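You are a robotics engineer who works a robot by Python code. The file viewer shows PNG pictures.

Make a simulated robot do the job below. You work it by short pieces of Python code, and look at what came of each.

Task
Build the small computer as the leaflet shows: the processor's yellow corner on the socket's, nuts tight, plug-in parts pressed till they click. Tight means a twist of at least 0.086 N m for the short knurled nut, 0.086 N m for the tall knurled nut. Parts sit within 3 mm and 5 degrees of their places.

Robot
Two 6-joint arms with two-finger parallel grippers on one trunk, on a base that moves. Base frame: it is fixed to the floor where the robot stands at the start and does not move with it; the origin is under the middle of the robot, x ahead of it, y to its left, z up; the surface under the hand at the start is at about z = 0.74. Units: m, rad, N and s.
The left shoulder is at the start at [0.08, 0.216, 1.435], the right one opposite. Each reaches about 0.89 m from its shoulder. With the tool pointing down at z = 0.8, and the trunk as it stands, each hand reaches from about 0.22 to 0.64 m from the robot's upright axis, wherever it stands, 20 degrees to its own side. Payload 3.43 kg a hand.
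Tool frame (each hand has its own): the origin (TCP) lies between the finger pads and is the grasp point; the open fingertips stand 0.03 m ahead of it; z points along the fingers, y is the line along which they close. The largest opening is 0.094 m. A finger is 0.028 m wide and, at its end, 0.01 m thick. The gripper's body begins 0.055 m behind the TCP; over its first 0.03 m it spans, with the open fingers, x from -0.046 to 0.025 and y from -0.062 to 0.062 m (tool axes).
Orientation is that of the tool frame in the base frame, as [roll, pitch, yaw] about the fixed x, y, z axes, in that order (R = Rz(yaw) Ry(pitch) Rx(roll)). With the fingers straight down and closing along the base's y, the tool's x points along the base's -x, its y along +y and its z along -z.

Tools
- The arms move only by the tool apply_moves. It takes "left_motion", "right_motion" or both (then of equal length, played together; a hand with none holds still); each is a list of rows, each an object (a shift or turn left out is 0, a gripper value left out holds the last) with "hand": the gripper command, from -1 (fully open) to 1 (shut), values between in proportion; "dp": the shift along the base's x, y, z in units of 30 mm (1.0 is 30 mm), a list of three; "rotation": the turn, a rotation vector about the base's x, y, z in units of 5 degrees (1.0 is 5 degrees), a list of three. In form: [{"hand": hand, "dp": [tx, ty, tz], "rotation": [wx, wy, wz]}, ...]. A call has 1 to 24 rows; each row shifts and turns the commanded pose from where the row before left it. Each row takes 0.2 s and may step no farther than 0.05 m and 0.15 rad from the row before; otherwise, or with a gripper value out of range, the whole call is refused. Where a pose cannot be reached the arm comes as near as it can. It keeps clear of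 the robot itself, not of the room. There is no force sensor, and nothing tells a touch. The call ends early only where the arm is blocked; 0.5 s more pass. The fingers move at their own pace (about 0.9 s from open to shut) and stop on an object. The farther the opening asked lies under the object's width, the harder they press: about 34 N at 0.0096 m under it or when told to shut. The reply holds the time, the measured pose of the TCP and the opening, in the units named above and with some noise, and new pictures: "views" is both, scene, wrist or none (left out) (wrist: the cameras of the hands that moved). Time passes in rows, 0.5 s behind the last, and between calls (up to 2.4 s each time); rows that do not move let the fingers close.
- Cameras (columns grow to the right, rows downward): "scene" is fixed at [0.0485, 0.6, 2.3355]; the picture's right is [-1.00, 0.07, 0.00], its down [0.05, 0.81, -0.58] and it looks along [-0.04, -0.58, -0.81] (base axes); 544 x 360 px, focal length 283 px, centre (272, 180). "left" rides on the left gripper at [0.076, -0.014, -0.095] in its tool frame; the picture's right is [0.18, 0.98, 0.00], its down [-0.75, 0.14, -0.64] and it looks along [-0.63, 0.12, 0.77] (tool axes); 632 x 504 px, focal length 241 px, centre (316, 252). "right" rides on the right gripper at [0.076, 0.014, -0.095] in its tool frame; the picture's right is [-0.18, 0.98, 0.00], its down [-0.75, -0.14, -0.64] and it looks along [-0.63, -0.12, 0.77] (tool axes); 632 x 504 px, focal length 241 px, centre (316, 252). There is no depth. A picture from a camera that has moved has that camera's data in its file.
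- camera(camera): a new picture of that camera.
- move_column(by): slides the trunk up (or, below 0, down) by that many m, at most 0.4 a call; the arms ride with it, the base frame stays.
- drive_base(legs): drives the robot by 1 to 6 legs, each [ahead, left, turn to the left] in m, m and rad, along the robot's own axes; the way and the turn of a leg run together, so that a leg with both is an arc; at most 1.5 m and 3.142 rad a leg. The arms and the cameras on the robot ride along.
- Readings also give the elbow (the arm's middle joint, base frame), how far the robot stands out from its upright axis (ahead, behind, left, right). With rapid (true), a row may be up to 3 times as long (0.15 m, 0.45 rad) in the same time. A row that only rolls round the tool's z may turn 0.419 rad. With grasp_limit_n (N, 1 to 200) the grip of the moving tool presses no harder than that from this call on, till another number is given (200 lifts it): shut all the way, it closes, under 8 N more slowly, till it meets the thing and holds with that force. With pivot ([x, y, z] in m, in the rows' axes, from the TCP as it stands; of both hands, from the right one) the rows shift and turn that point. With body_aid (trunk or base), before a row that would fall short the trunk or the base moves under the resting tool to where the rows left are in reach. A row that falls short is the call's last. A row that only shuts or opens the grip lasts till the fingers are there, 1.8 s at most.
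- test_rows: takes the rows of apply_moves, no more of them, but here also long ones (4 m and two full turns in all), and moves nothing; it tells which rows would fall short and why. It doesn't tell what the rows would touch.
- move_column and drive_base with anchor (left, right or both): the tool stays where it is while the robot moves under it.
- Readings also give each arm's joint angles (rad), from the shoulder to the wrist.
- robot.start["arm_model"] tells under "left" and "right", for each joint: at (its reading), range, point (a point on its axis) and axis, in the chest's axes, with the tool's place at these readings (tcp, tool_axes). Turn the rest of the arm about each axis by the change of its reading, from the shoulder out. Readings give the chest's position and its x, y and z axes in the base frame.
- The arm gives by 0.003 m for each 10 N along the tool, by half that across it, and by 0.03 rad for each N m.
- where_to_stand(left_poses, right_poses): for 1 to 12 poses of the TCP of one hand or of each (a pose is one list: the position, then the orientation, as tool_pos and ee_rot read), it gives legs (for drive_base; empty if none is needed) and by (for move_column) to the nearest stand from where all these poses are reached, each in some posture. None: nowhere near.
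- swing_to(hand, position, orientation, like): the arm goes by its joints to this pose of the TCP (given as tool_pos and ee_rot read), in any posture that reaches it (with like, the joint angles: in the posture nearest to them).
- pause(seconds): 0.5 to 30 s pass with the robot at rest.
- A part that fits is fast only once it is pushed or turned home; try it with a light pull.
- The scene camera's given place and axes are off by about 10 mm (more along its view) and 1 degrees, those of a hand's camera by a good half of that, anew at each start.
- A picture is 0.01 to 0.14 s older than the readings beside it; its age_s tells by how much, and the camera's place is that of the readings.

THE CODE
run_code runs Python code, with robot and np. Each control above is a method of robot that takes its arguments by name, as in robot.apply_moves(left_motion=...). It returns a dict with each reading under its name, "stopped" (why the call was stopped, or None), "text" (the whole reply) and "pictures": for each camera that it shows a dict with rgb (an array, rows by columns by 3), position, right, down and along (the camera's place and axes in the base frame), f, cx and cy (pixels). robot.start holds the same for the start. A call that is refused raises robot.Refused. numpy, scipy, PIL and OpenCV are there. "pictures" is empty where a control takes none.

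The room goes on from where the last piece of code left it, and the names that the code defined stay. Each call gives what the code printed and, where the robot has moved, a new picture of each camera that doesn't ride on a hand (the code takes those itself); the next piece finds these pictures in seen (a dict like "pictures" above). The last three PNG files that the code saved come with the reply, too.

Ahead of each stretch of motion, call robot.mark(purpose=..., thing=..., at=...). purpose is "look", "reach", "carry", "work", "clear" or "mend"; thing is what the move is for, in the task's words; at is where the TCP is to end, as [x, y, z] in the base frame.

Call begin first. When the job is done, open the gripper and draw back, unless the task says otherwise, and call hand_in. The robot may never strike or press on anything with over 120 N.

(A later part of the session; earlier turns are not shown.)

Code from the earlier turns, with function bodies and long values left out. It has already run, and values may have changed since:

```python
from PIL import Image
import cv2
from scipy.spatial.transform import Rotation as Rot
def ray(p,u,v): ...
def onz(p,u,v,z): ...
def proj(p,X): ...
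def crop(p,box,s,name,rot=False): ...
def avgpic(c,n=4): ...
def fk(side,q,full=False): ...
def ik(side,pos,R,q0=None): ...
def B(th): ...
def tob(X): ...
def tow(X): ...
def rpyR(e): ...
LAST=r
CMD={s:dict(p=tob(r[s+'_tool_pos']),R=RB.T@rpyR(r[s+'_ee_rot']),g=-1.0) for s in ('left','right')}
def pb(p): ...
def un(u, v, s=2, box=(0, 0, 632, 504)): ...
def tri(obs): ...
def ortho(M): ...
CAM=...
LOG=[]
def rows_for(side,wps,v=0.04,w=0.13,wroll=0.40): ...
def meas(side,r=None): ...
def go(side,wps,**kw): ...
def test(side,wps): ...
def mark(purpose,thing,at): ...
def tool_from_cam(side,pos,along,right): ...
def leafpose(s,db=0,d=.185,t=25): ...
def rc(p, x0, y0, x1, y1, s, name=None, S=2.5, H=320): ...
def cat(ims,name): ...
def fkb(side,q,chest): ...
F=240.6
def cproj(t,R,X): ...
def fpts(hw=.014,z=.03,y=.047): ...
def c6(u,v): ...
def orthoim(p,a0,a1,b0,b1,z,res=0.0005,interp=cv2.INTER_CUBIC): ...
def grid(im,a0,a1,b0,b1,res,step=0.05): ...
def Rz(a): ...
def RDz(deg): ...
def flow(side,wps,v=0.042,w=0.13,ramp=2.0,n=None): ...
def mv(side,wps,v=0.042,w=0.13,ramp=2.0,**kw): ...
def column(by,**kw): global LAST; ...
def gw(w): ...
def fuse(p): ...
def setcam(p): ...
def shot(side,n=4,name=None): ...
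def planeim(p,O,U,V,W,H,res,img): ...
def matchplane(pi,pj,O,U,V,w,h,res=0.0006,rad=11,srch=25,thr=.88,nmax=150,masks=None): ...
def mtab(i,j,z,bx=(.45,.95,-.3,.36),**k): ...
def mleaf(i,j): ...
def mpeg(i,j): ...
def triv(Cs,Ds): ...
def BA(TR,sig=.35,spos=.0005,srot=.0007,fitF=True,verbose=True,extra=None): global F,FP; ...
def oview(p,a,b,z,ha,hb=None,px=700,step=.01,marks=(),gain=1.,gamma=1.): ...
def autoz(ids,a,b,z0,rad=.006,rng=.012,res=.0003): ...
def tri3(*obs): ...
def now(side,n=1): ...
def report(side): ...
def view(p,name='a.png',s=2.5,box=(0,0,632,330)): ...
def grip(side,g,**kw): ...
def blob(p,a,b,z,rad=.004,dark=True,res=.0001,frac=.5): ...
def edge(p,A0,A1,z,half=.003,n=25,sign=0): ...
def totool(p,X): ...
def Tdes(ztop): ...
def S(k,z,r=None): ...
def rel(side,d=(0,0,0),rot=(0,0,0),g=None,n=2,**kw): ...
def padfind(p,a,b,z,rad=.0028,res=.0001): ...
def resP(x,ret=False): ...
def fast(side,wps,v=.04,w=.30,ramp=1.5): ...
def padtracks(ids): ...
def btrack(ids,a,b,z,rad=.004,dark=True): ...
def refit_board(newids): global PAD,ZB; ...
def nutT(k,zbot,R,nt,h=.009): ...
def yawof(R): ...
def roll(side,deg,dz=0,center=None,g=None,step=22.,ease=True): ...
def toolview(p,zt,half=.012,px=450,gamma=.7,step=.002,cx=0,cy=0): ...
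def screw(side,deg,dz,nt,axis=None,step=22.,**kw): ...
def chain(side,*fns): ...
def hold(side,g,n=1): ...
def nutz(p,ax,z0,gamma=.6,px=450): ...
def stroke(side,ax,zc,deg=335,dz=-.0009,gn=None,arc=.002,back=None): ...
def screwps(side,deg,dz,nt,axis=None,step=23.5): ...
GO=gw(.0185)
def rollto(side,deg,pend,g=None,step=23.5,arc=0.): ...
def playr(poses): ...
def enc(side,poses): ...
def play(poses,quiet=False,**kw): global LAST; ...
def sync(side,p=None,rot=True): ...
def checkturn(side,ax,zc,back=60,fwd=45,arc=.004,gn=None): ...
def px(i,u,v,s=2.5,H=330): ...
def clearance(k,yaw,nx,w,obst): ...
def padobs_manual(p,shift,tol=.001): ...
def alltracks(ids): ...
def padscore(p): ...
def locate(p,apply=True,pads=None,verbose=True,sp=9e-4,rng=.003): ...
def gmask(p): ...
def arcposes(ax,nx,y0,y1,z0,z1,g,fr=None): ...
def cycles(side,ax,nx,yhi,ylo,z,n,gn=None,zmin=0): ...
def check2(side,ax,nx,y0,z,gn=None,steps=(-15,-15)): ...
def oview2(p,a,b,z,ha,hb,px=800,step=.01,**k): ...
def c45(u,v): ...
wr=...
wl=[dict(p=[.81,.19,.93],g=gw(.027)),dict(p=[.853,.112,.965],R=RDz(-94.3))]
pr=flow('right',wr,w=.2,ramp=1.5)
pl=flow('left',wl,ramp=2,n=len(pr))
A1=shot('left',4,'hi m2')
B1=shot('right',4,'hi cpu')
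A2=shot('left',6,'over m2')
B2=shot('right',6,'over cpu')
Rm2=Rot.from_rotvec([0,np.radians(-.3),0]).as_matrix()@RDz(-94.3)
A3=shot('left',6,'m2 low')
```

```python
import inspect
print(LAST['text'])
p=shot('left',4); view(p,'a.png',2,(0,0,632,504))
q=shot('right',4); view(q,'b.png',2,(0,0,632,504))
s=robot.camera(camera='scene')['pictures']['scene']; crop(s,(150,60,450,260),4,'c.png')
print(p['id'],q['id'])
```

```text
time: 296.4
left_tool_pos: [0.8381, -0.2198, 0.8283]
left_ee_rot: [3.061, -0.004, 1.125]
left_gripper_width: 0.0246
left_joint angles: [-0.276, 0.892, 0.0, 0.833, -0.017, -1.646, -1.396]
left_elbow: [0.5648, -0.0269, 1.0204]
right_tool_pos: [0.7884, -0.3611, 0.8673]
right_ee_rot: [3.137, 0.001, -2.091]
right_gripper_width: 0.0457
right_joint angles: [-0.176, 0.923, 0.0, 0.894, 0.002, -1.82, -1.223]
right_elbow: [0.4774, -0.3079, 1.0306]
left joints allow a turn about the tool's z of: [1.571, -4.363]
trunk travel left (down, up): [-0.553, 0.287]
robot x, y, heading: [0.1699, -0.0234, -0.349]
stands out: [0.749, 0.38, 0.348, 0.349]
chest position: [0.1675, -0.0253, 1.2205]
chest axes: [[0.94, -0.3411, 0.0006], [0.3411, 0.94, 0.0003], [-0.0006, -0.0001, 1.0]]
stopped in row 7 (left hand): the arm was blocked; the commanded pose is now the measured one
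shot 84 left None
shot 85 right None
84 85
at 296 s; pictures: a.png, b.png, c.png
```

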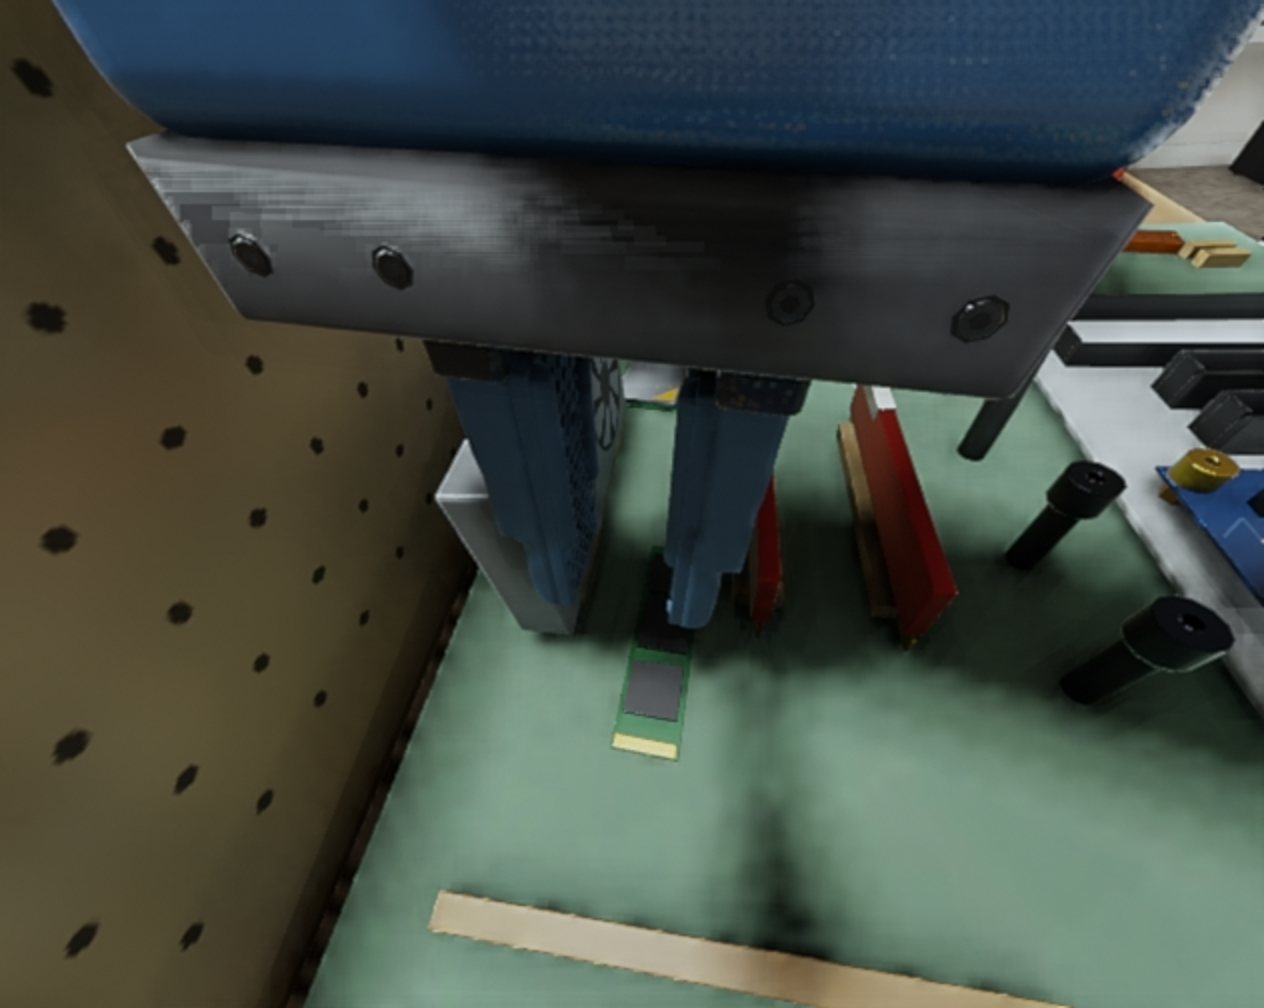

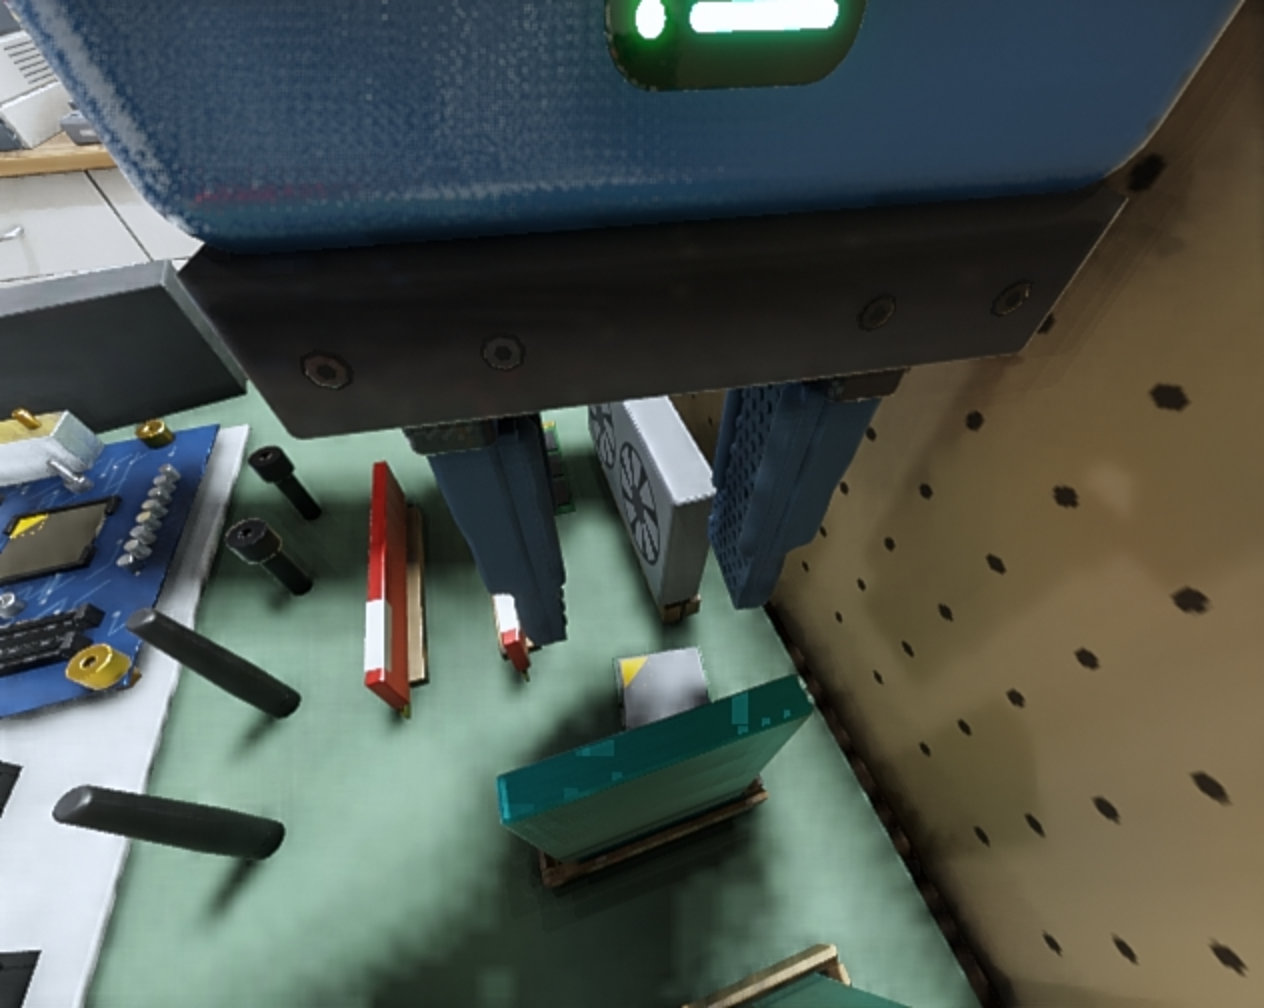

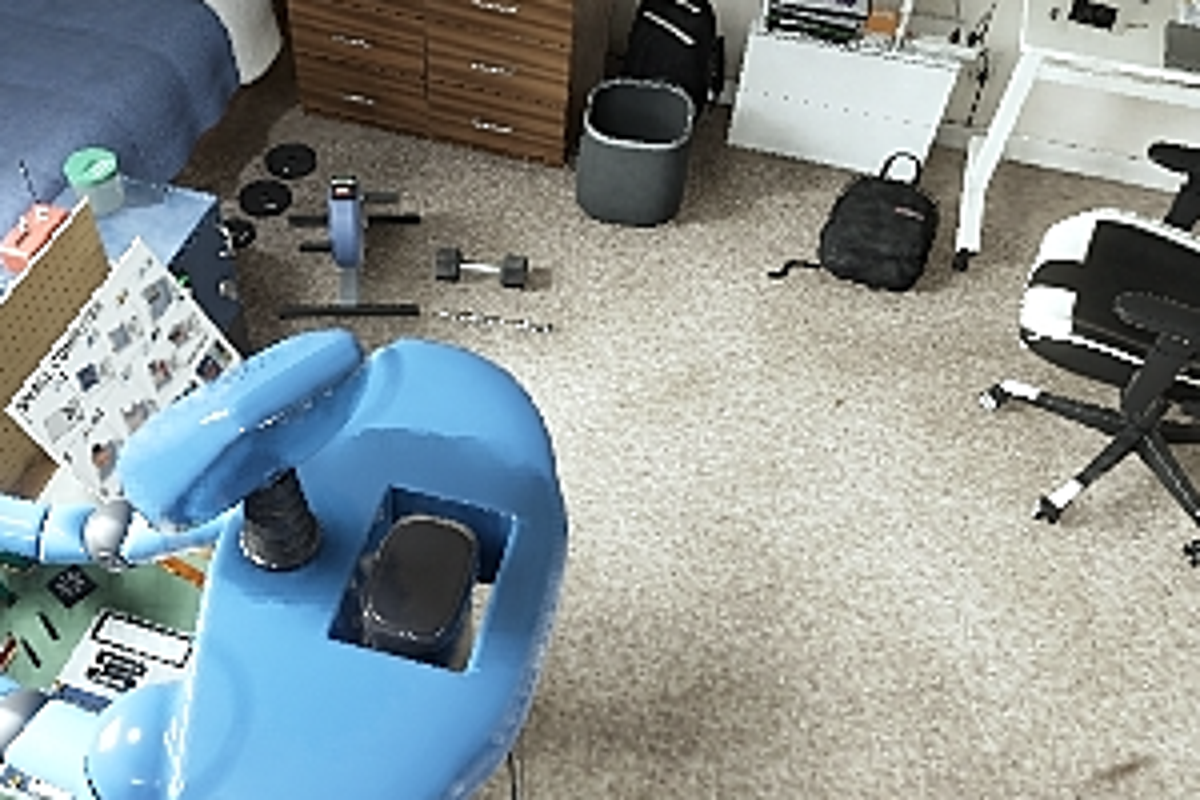

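```python
crop(s,(60,140,230,310),6,'c.png')
T,R=now('left'); print(T,R, yawof(R))
print({k:(v['range'] if isinstance(v,dict) else v) for k,v in enumerate(robot.start['arm_model']['left']['joints'])} if 'joints' in robot.start['arm_model']['left'] else robot.start['arm_model']['left'])
# card front top edge in the tool frame
for b in (.09,.1,.1095):
    print(totool(p,[.8835,b,.8313])*1e3, totool(p,[.9035,b,.8313])*1e3)
view(p,'a.png',6,(200,150,420,330))
print([ (l['id'],l['side'],l['name'],(l['T']*1e3).round(1)) for l in LOG[76:]])
```

```text
[0.8606 0.1042 0.8296] [[ 0.0685  0.9944  0.0811]
 [ 0.9976 -0.0685 -0.002 ]
 [ 0.0036  0.081  -0.9967]] -93.92570370038456
{'at': [-0.2597, 0.40073, 0.0, 1.61024, 0.0, -2.0101, 0.2597], 'range': [[-1.8675, 1.8675], [-1.15192, 2.16421], [0.0, 0.0], [0.03491, 2.56563], [-2.86234, 2.86234], [-2.00713, 2.00713], [-3.00197, 3.00197]], 'point': [[0.0797, 0.2157, 0.1021], [0.0797, 0.2157, 0.0002], [0.1207, 0.2048, -0.0999], [0.2493, 0.1706, -0.319], [0.3534, 0.143, -0.3092], [0.5422, 0.0928, -0.2171], [0.5423, 0.0928, -0.2871]], 'axis': [[-0.0002, 0.0, 1.0], [-0.2568, -0.9665, 0.0], [0.0, 0.0, 0.0], [-0.2568, -0.9665, 0.0], [-0.8742, 0.2323, -0.4263], [-0.2568, -0.9665, 0.0], [-0.0012, 0.0003, 1.0]], 'slides': [False, False, False, False, False, False, False], 'tcp': [0.5424, 0.0927, -0.4221], 'tool_axes': [[-1.0, 0.0, -0.0012], [0.0, 1.0, -0.0003], [0.0012, -0.0003, -1.0]]}
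[-12.8227  23.7257  -0.0895] [-11.459   43.6144   1.5174]
[-2.846  23.0432 -0.1077] [-1.4824 42.9318  1.4992]
[ 6.6318 22.3948 -0.125 ] [ 7.9954 42.2834  1.482 ]
[(76, 'right', 'check', array([662.6,  23.1, 799.3])), (77, 'right', 'check', array([661. ,  22.4, 799.3])), (78, 'right', 'check', array([659.4,  21.8, 799.2])), (79, 'left', 'hi m2', array([852.7, 112.1, 965.1])), (80, 'right', 'hi cpu', array([865.5, -46.7, 965.7])), (81, 'left', 'over m2', array([852.6, 112.4, 866.2])), (82, 'right', 'over cpu', array([865.6, -46.5, 866.1])), (83, 'left', 'm2 low', array([860.8, 104.4, 829.4])), (84, 'left', None, array([860.8, 104.4, 829.4])), (85, 'right', None, array([865.7, -45.4, 867.9]))]
at 296 s; pictures: c.png, a.png
```

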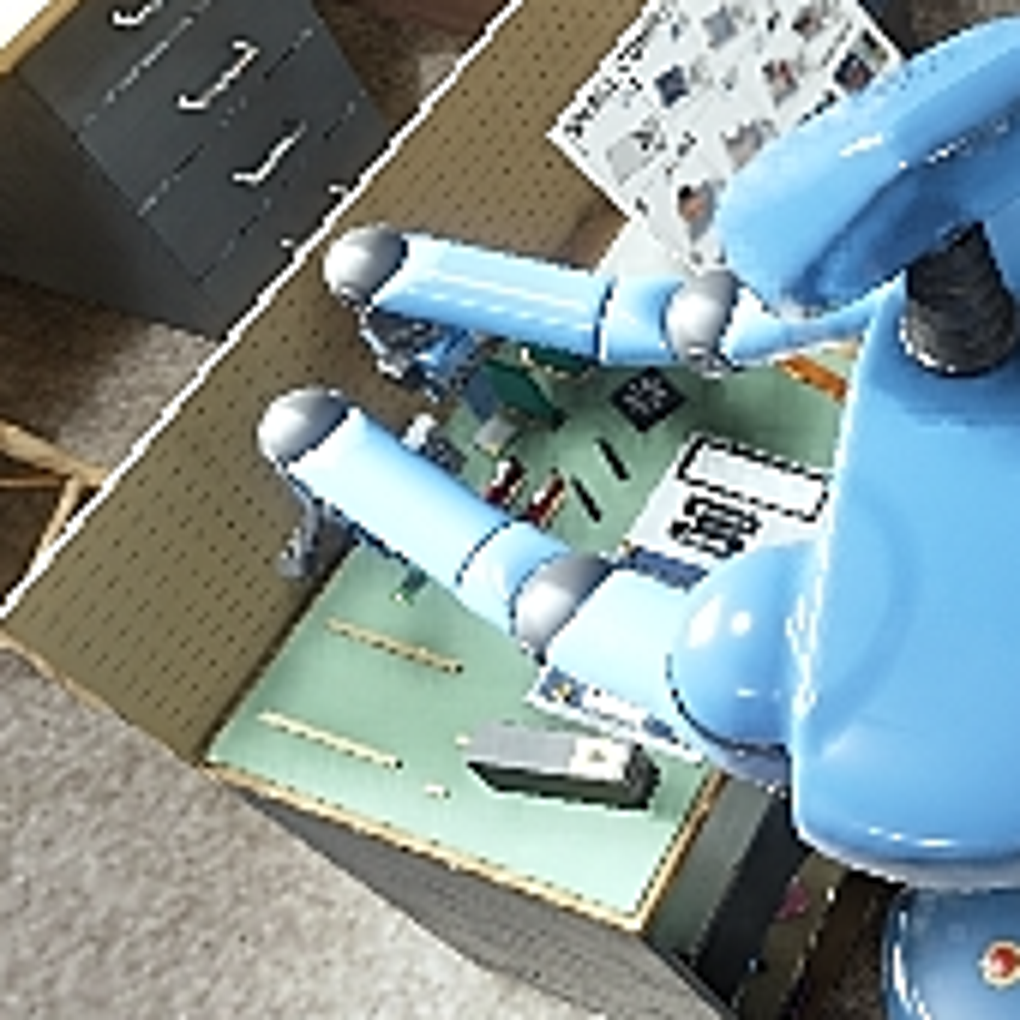

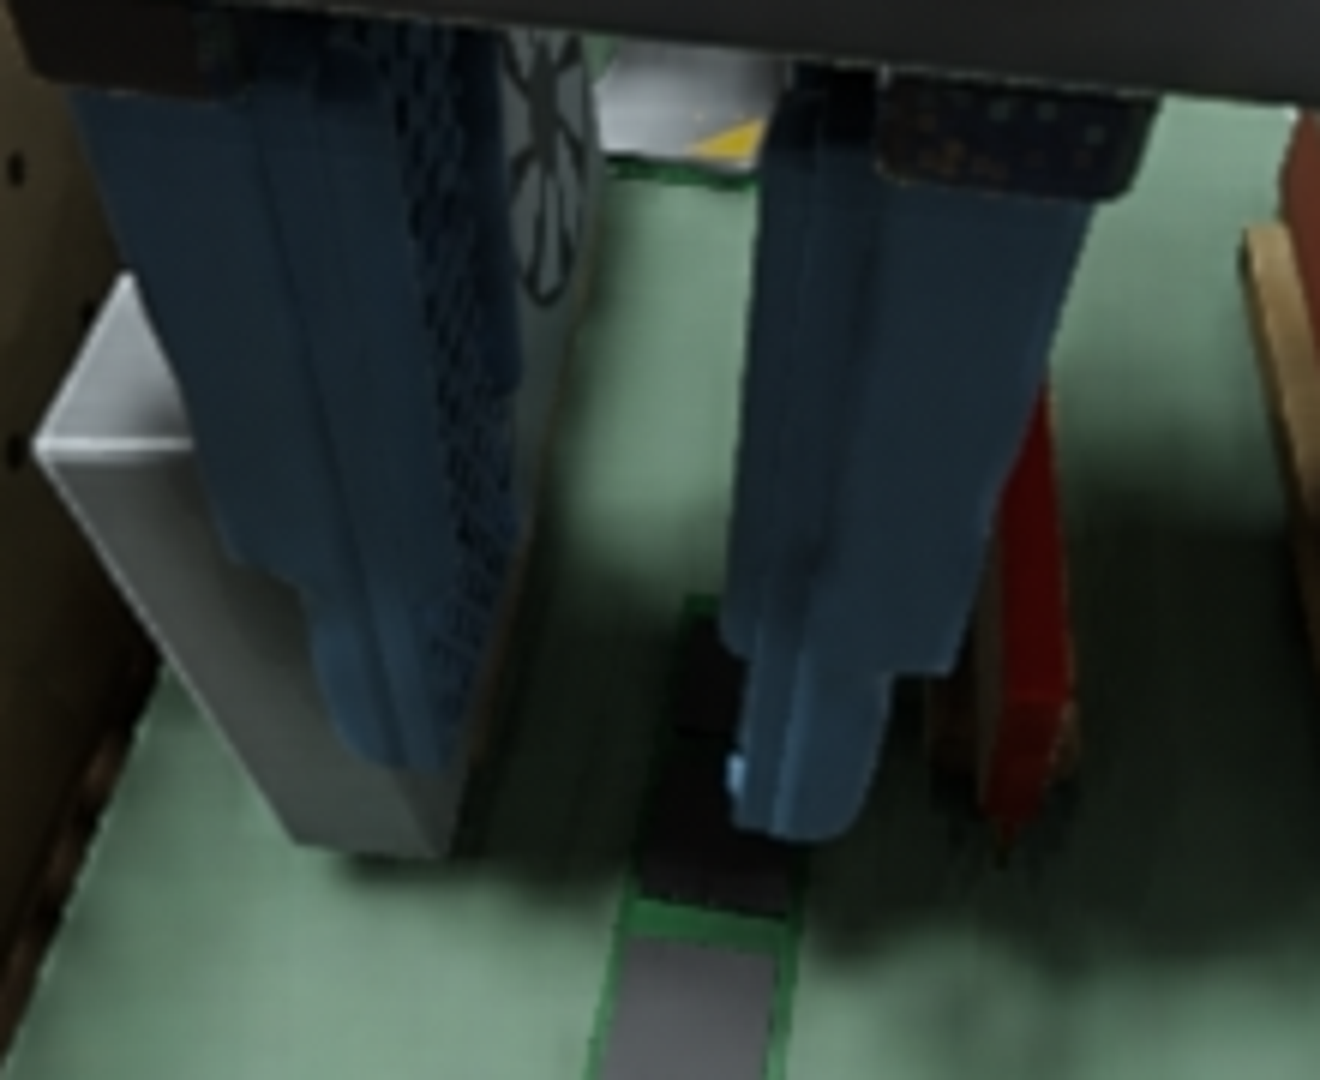

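```python
sync('left')
mark('mend','M.2 stick: lift the finger off the graphics card and go past its end',[.854,.134,.836])
mv('left',[dict(p=[.852,.105,.836],R=RDz(-94.3),v=.012,w=.06),dict(p=[.854,.134,.836],g=gw(.028),v=.02)],ramp=1.0)
p=shot('left',4,'past card'); view(p,'a.png',2,(0,0,632,504))
cat([oview(p,.855,.105,.7505,.03,.055,px=800,step=.005,gamma=.8)],'b.png')
cat([oview(p,.892,.10,.8313,.025,.025,px=500,step=.005,gamma=.8),oview(LOG[81],.892,.10,.8313,.025,.025,px=500,step=.005,gamma=.8)],'c.png')
```

```text
left t 297.7 cmd [0.854  0.1339 0.8359] is-cmd mm [ 0.5  1.4 -0.4] rot err deg [-0.18  0.11 -0.13] w 0.0282 q [-0.225, 0.904, 0.0, 0.831, 0.003, -1.735, -1.452] chest z 1.2204
shot 86 left past card
at 298 s; pictures: scene, a.png, b.png, c.png
```

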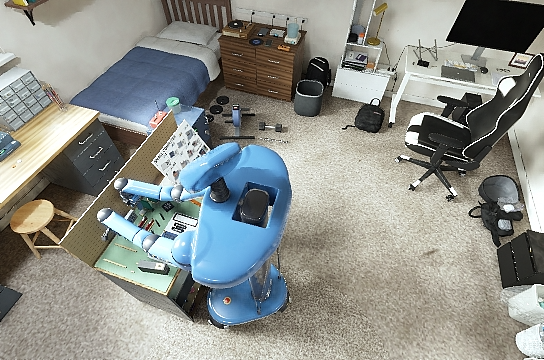

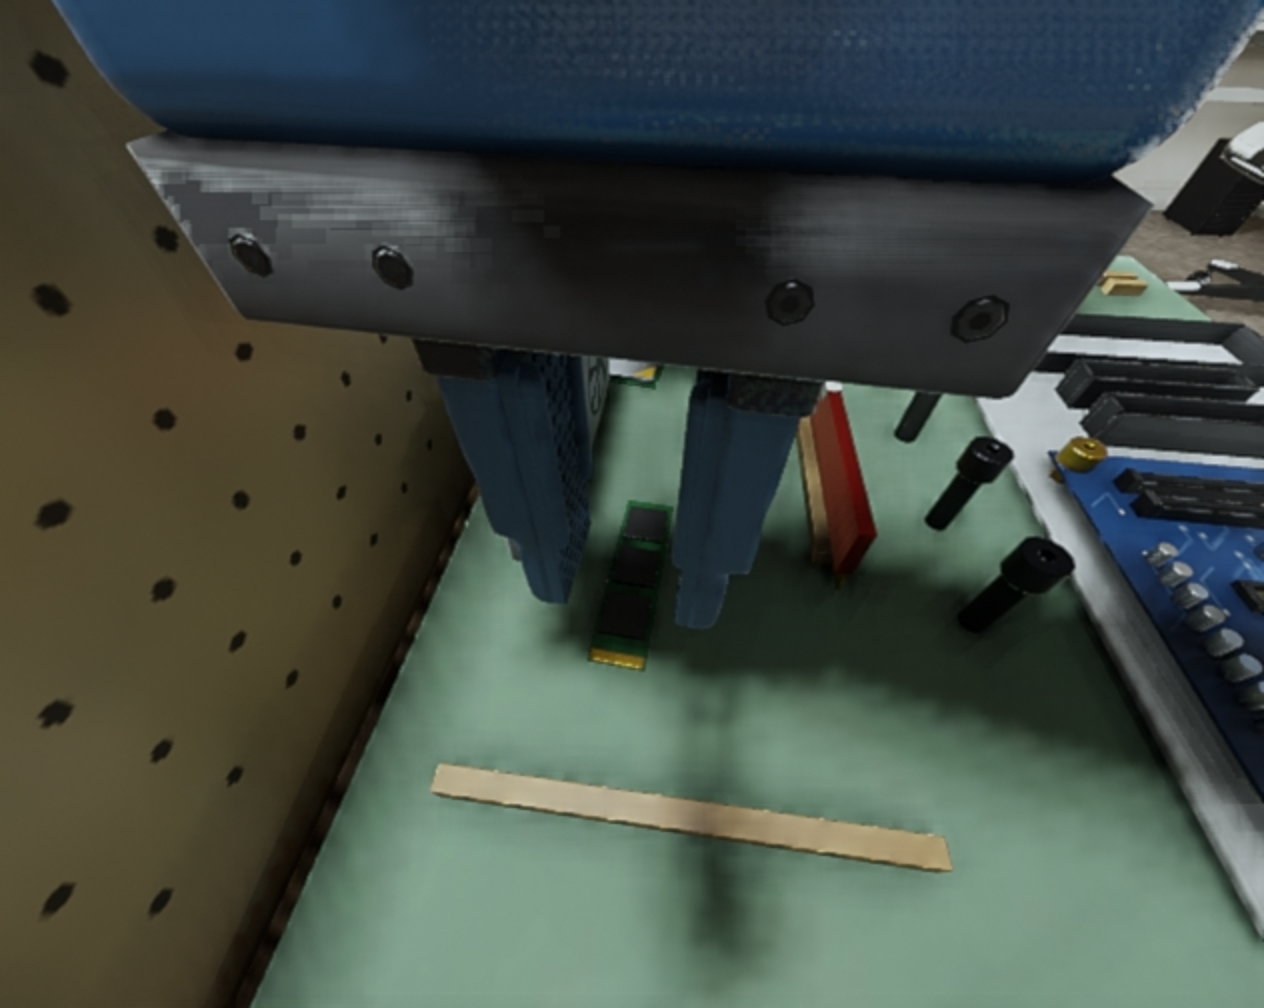

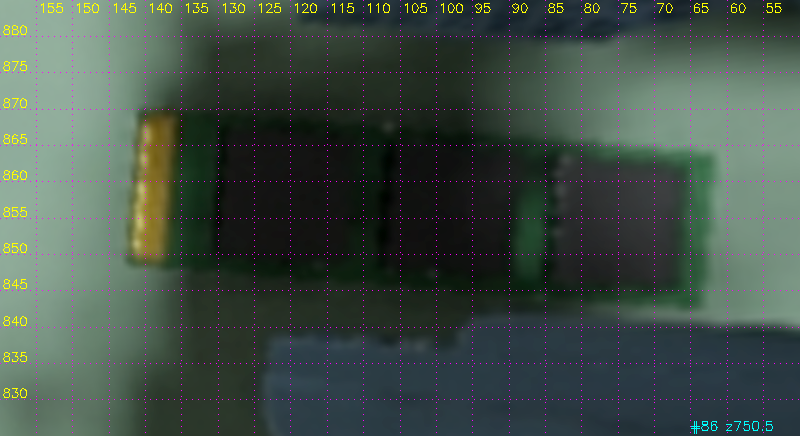

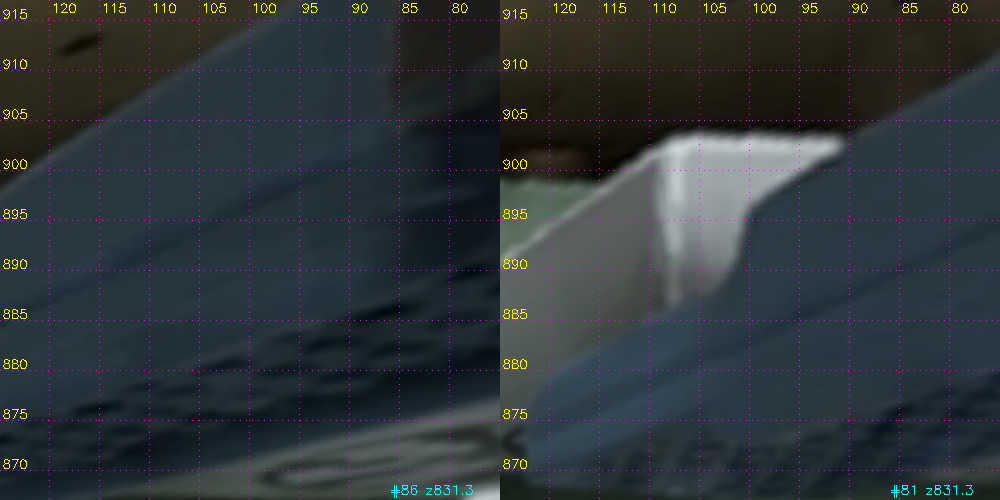

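```python
q=shot('right',4,'over cpu again')
def sideview(p,xt,y0,y1,z0,z1,res=1e-4,gamma=.6,step=.005):
    s=p['side']; pos=CAM[s]['t']; M=CAM[s]['R']
    ys=np.arange(y0,y1,res); zs=np.arange(z0,z1,res); Y,Z=np.meshgrid(ys,zs)
    X=np.stack([np.full_like(Y,xt),Y,Z],-1)-pos; c=X@M
    u=p['cx']+p['f']*c[...,0]/c[...,2]; v=p['cy']+p['f']*c[...,1]/c[...,2]
    im=cv2.remap(np.asarray(p['rgb']).astype(np.float32),u.astype(np.float32),v.astype(np.float32),cv2.INTER_CUBIC)
    im=np.ascontiguousarray(np.clip(255*(np.clip(im,0,255)/255)**gamma,0,255).astype(np.uint8))
    for yy in np.arange(np.ceil(y0/step)*step,y1,step):
        x=int((yy-y0)/res); im[::6,x]=(255,0,255); cv2.putText(im,'%.0f'%(yy*1e3),(x+2,12),0,.42,(255,255,0),1)
    for zz in np.arange(np.ceil(z0/step)*step,z1,step):
        y=int((zz-z0)/res); im[y,::6]=(255,0,255); cv2.putText(im,'%.0f'%(zz*1e3),(2,y-2),0,.42,(255,255,0),1)
    return Image.fromarray(im)
cat([sideview(p,.012,-.045,.045,-.06,.036)],'a.png')
cat([oview(q,.892,.0,.8313,.03,.03,px=500,step=.005),oview(LOG[82],.892,.0,.8313,.03,.03,px=500,step=.005)],'b.png')
cat([oview(q,.873,-.05,.7527,.03,.03,px=500,step=.005),oview(LOG[82],.873,-.05,.7527,.03,.03,px=500,step=.005)],'c.png')
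print(p['w'],q['T'],LOG[82]['T'])
```

```text
shot 87 right over cpu again
0.0282 [ 0.8662 -0.0451  0.8663] [ 0.8656 -0.0465  0.8661]
at 298 s; pictures: a.png, b.png, c.png
```

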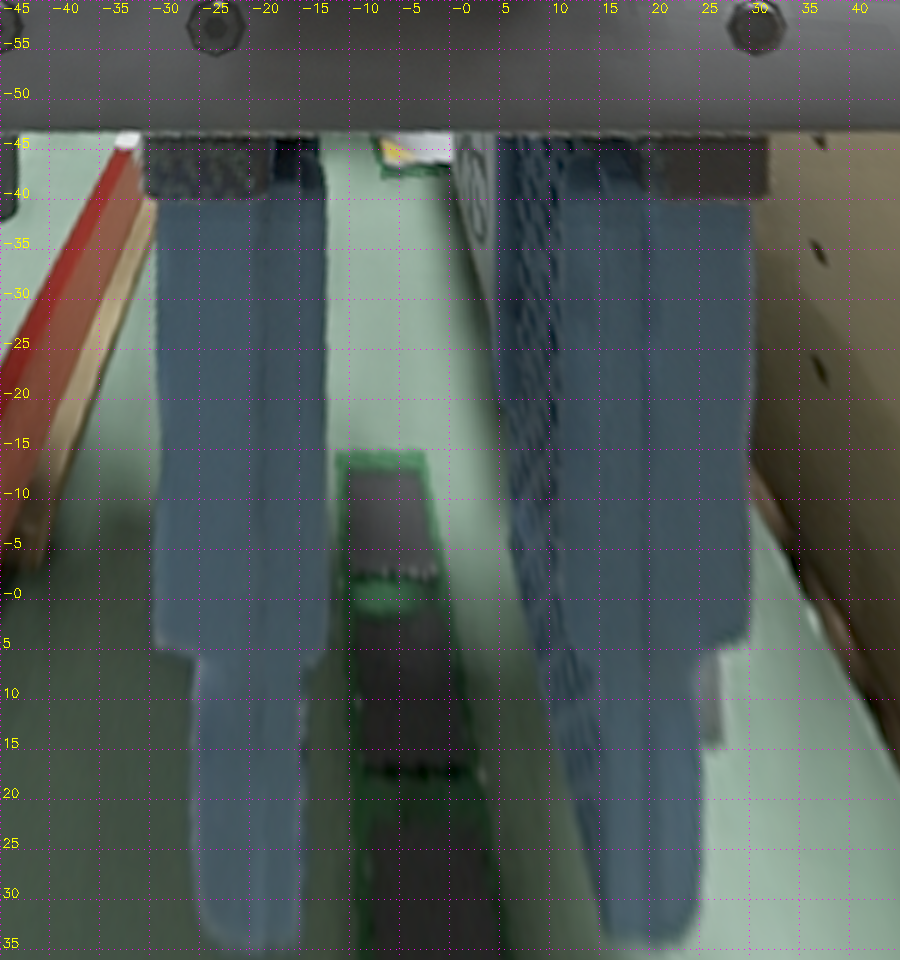

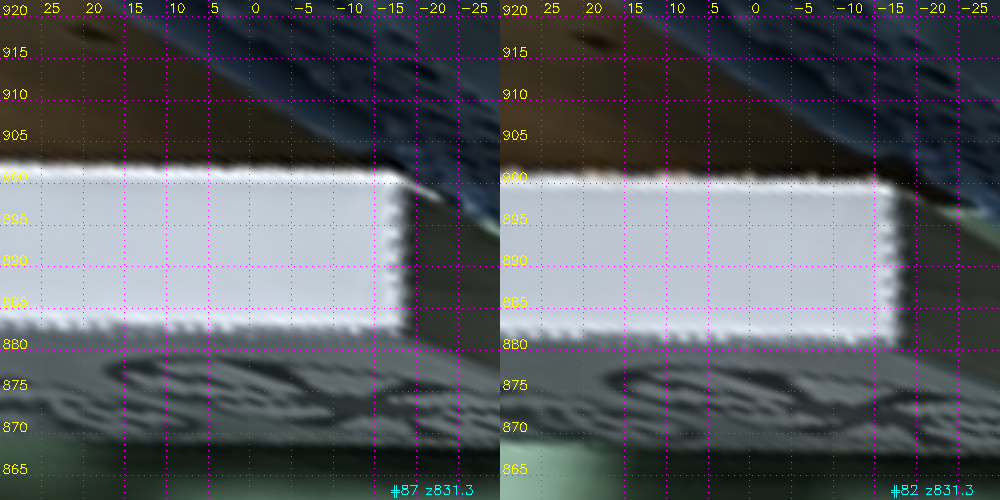

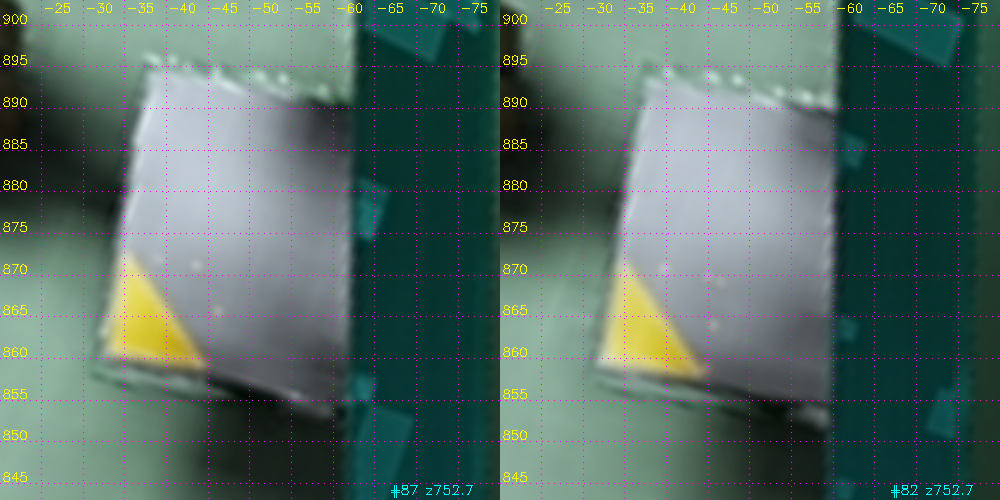

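```python
sync('left',p)
mark('reach','M.2 stick, by its free end',[.8585,.133,.7795])
test('left',[dict(p=[.8585,.133,.779],R=RDz(-94.3)),dict(p=[.861,.164,.779])])
mv('left',[dict(p=[.8585,.133,.815],R=RDz(-94.3),v=.02),dict(p=[.8585,.133,.785],v=.014)],ramp=1.5)
p=shot('left',4,'m2 end'); view(p,'a.png',2,(0,0,632,504))
cat([oview(p,.857,.125,.7505,.03,.035,px=800,step=.005,gamma=.7)],'b.png')
print(p['T'])
```

```text
every row is in reach
left t 299.0 cmd [0.8584 0.1329 0.7849] is-cmd mm [-0.8 -0.5 -0.6] rot err deg [-0.14  0.44  0.14] w 0.0282 q [-0.229, 0.949, 0.0, 0.581, 0.003, -1.538, -1.445] chest z 1.2204
shot 88 left m2 end
[0.8577 0.1326 0.7845]
at 299 s; pictures: scene, a.png, b.png
```

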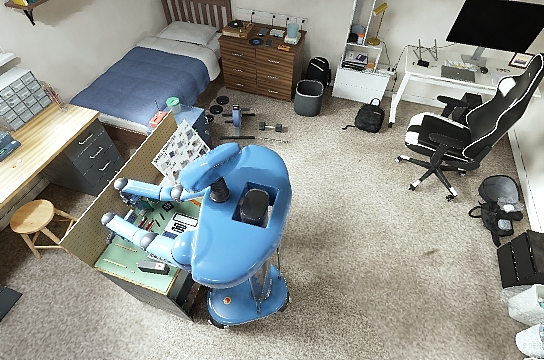

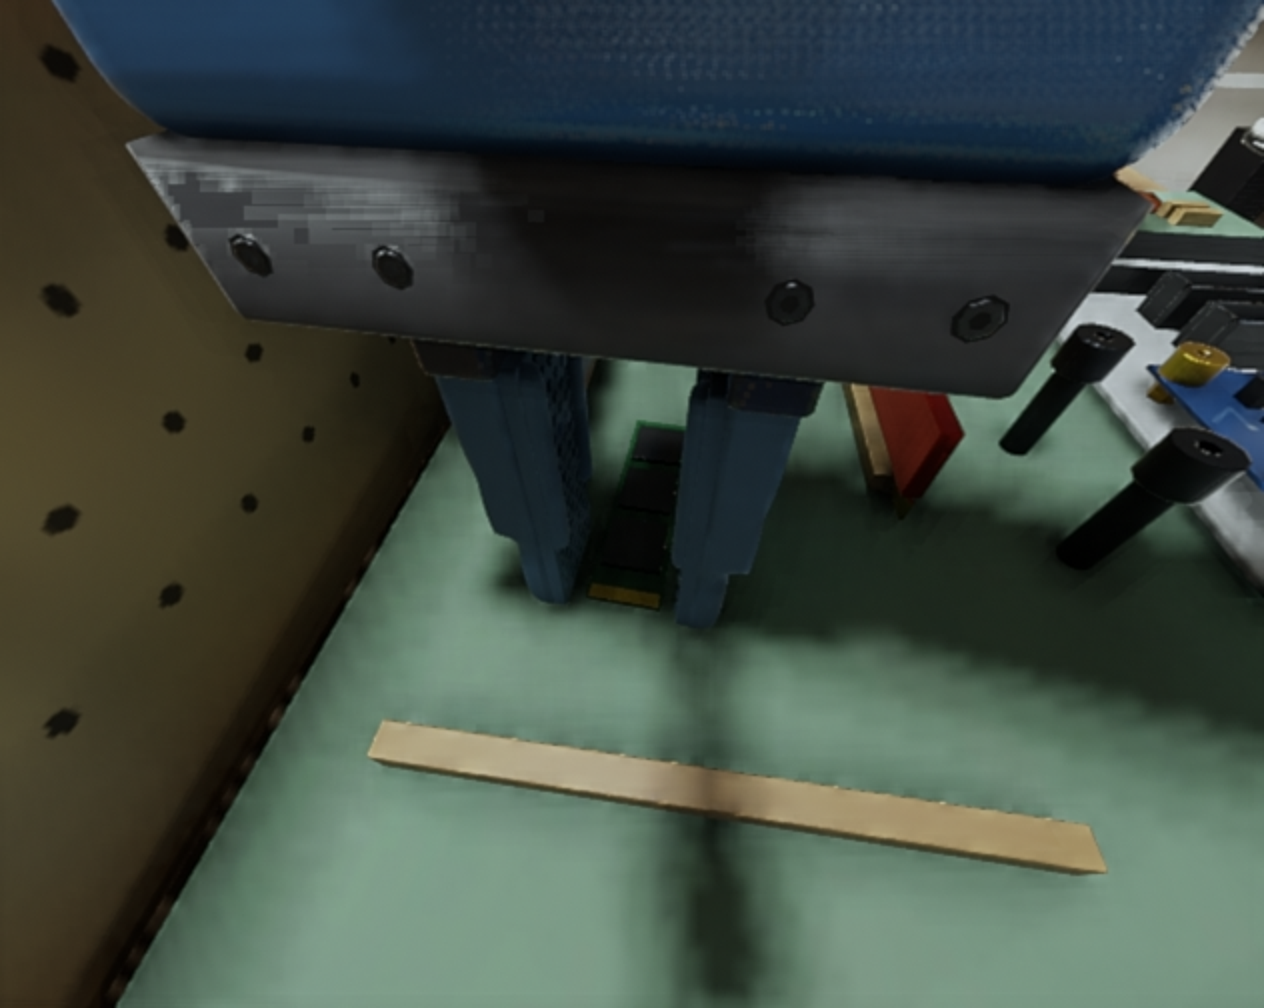

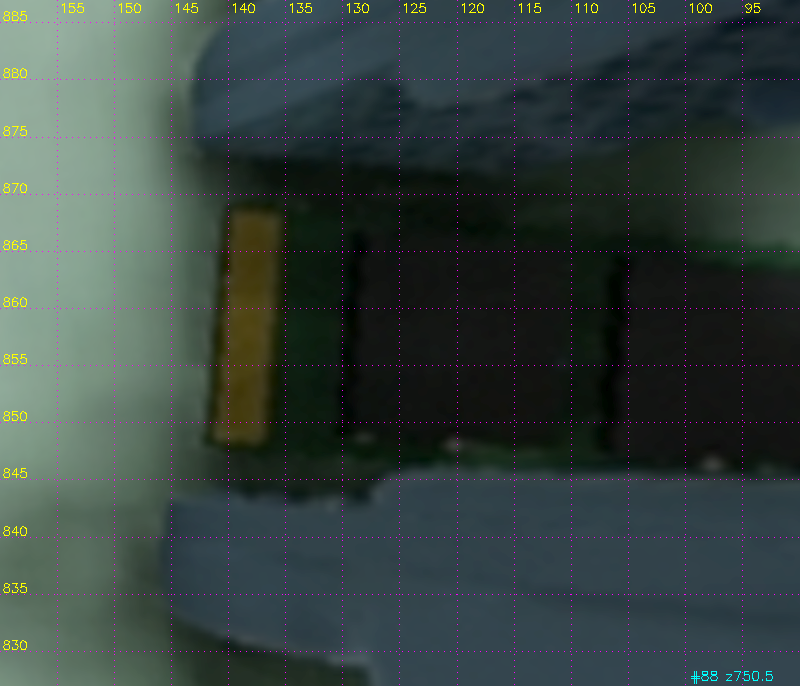

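```python
rel('left',(0,0,-5.2),n=2)
T,_=now('left')
if T[2]-CMD['left']['p'][2]<.0008:
    grip('left',gw(.018))
p=shot('left',4,'m2 end gripped'); print(p['T'],p['w'])
cat([oview(p,.857,.125,.7505,.03,.035,px=800,step=.005,gamma=.7)],'b.png')
```

```text
left t 299.6 cmd [0.8584 0.1329 0.7798] is-cmd mm [-1.3  0.3 -0.6] rot err deg [-0.09  0.33  0.17] w 0.0282 q [-0.227, 0.949, 0.0, 0.565, 0.003, -1.52, -1.445] chest z 1.2204
left t 300.1 cmd [0.8584 0.1329 0.7798] is-cmd mm [-1.1  0.3 -0.8] rot err deg [-0.1   0.27  0.17] w 0.0215 q [-0.227, 0.951, 0.0, 0.56, 0.003, -1.517, -1.445] chest z 1.2204
shot 89 left m2 end gripped
[0.8575 0.1331 0.7789] 0.0215
at 300 s; pictures: scene, b.png
```

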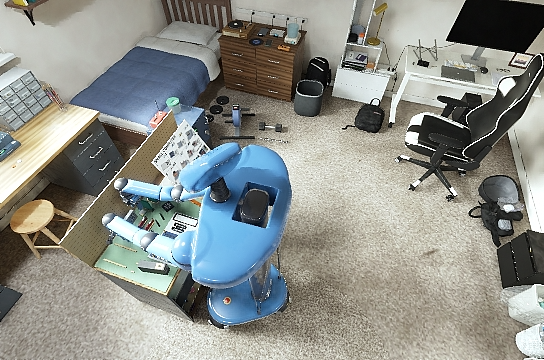

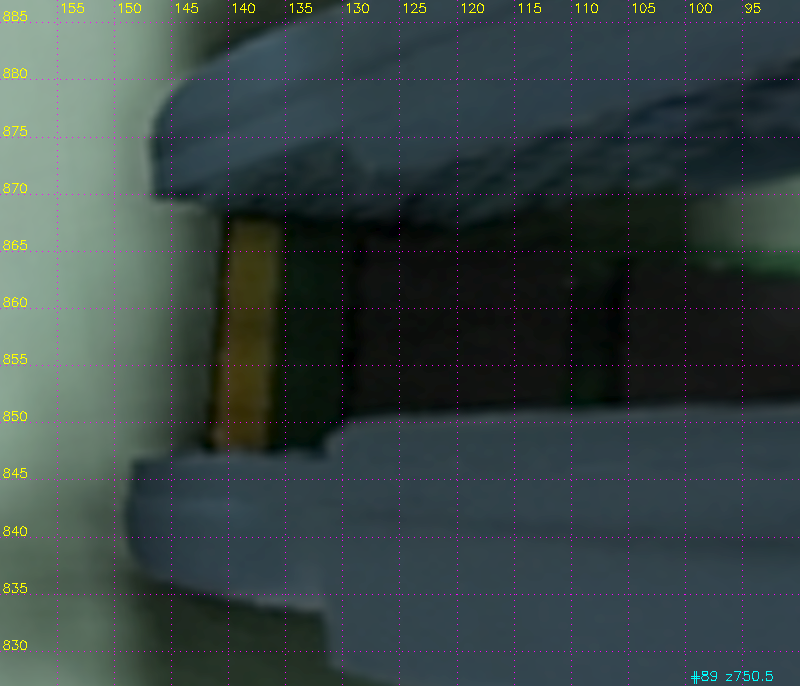

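```python
c=CMD['left']['p'].copy()
mark('carry','M.2 stick, out from beside the graphics card',c+[.0024,.0313,0])
mv('left',[dict(p=c+[.0012,.0156,.0005],v=.016),dict(p=c+[.0024,.0313,0],v=.016)],ramp=1.0)
grip('left',gw(.027))
mark('reach','M.2 stick, by its middle',c)
mv('left',[dict(p=c+[.0012,.0156,.0005],v=.016),dict(p=c,v=.016)],ramp=1.0)
p=shot('left',4,'m2 middle'); print(p['T'],p['w'])
cat([oview(p,.857,.133,.7505,.025,.05,px=1100,step=.005,gamma=.7)],'b.png')
```

```text
left t 301.0 cmd [0.8608 0.1642 0.7798] is-cmd mm [-1.6  0.6  0.1] rot err deg [-0.24  0.23  0.13] w 0.0214 q [-0.176, 0.93, 0.0, 0.604, 0.005, -1.538, -1.497] chest z 1.2206
left t 302.0 cmd [0.8608 0.1642 0.7798] is-cmd mm [-1.6  2.  -0.2] rot err deg [-0.05  0.21  0.14] w 0.027 q [-0.176, 0.925, 0.0, 0.613, 0.002, -1.541, -1.497] chest z 1.2206
left t 303.0 cmd [0.8584 0.1329 0.7798] is-cmd mm [-1.4  0.8 -0.8] rot err deg [0.01 0.15 0.4 ] w 0.0273 q [-0.229, 0.958, 0.0, 0.545, 0.0, -1.506, -1.44] chest z 1.2201
shot 90 left m2 middle
[0.8574 0.1339 0.7788] 0.0273
at 303 s; pictures: scene, b.png
```

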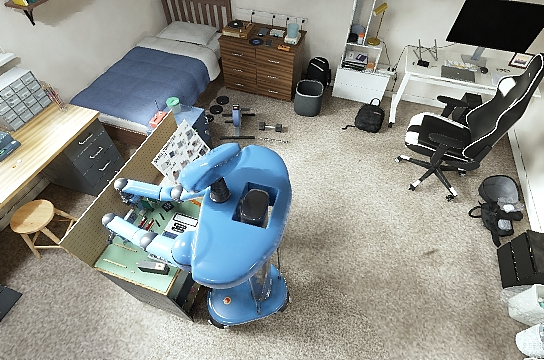

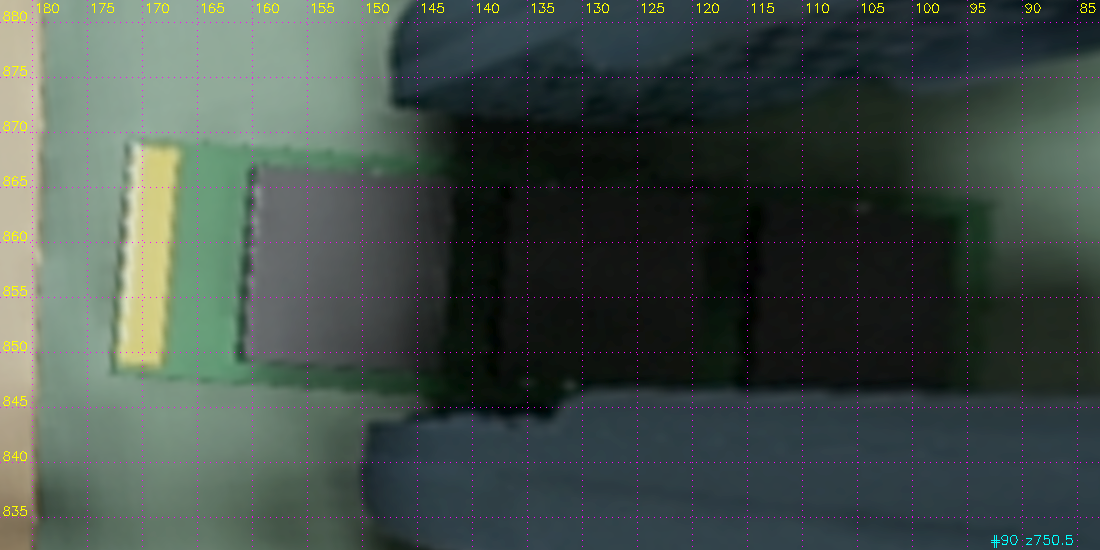

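```python
cat([oview(LOG[i],.82,.185,.7505,.09,.025,px=700,step=.01) for i in (86,88,90)],'a.png')
cat([oview(LOG[i],.86,-.085,.845,.05,.02,px=700,step=.005,gamma=.6) for i in (80,82,87)],'b.png')
sync('right',LOG[87])
test('right',[dict(p=[.8748,-.0502,.84],R=RDz(80.1)),dict(p=[.8748,-.0502,.779])])
```

```text
every row is in reach
at 303 s; pictures: scene, a.png, b.png
```

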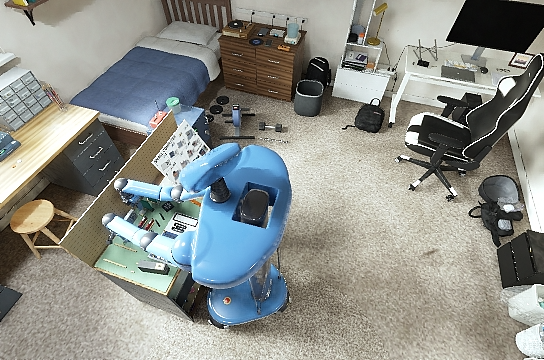

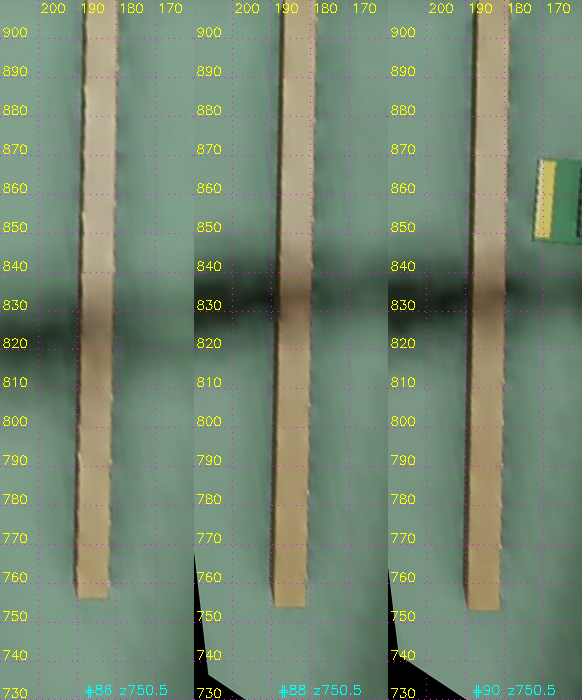

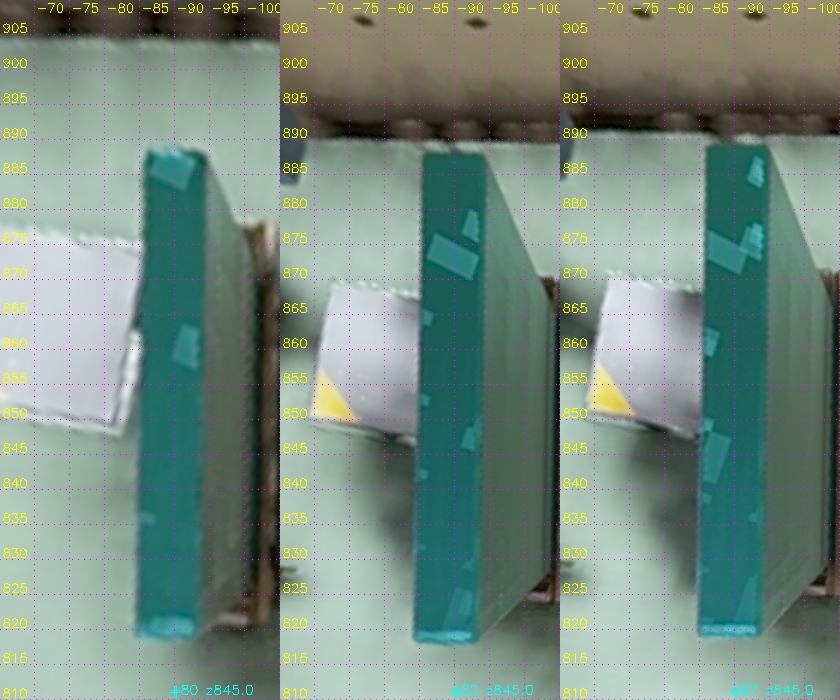

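```python
grip('left',gw(.016))
mark('reach','processor (the left hand lifts the M.2 stick meanwhile)',[.8748,-.0502,.781])
c=CMD['left']['p'].copy()
L=flow('left',[dict(p=c+[-.002,0,.015],v=.015),dict(p=[.850,.133,.866],v=.025)],ramp=1.5,n=7)
R=flow('right',[dict(p=[.8748,-.0502,.835],R=RDz(80.1),v=.022),dict(p=[.8748,-.0502,.800],v=.02),dict(p=[.8748,-.0502,.788],v=.01)],ramp=1.5,n=7)
play({'left':L,'right':R})
p=shot('left',4,'m2 held'); q=shot('right',4,'cpu low'); print(p['T'],p['w'],q['T'])
view(p,'a.png',2,(0,0,632,504)); view(q,'b.png',2,(0,0,632,504))
cat([toolview(p,.0283,.045,900,step=.005)],'c.png')
```

```text
left t 303.8 cmd [0.8584 0.1329 0.7798] is-cmd mm [-1.4  0.4 -1.1] rot err deg [-0.1   0.15  0.39] w 0.0212 q [-0.229, 0.951, 0.0, 0.562, 0.002, -1.515, -1.44] chest z 1.2194
left t 305.9 cmd [0.8499 0.1331 0.8659] is-cmd mm [-1.4  1.5 -1.9] rot err deg [0.01 0.1  0.36] w 0.0212 q [-0.23, 0.899, 0.0, 0.934, 0.0, -1.834, -1.438] chest z 1.2193
right t 305.9 cmd [ 0.8748 -0.0504  0.788 ] is-cmd mm [-0.5  0.4 -0.8] rot err deg [0.11 0.13 0.12] w 0.0457 q [-0.164, 0.967, 0.0, 0.557, 0.002, -1.525, -1.206] chest z 1.2193
shot 91 left m2 held
shot 92 right cpu low
[0.8489 0.1344 0.8638] 0.0212 [ 0.8742 -0.0499  0.7873]
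at 306 s; pictures: scene, a.png, b.png, c.png
```

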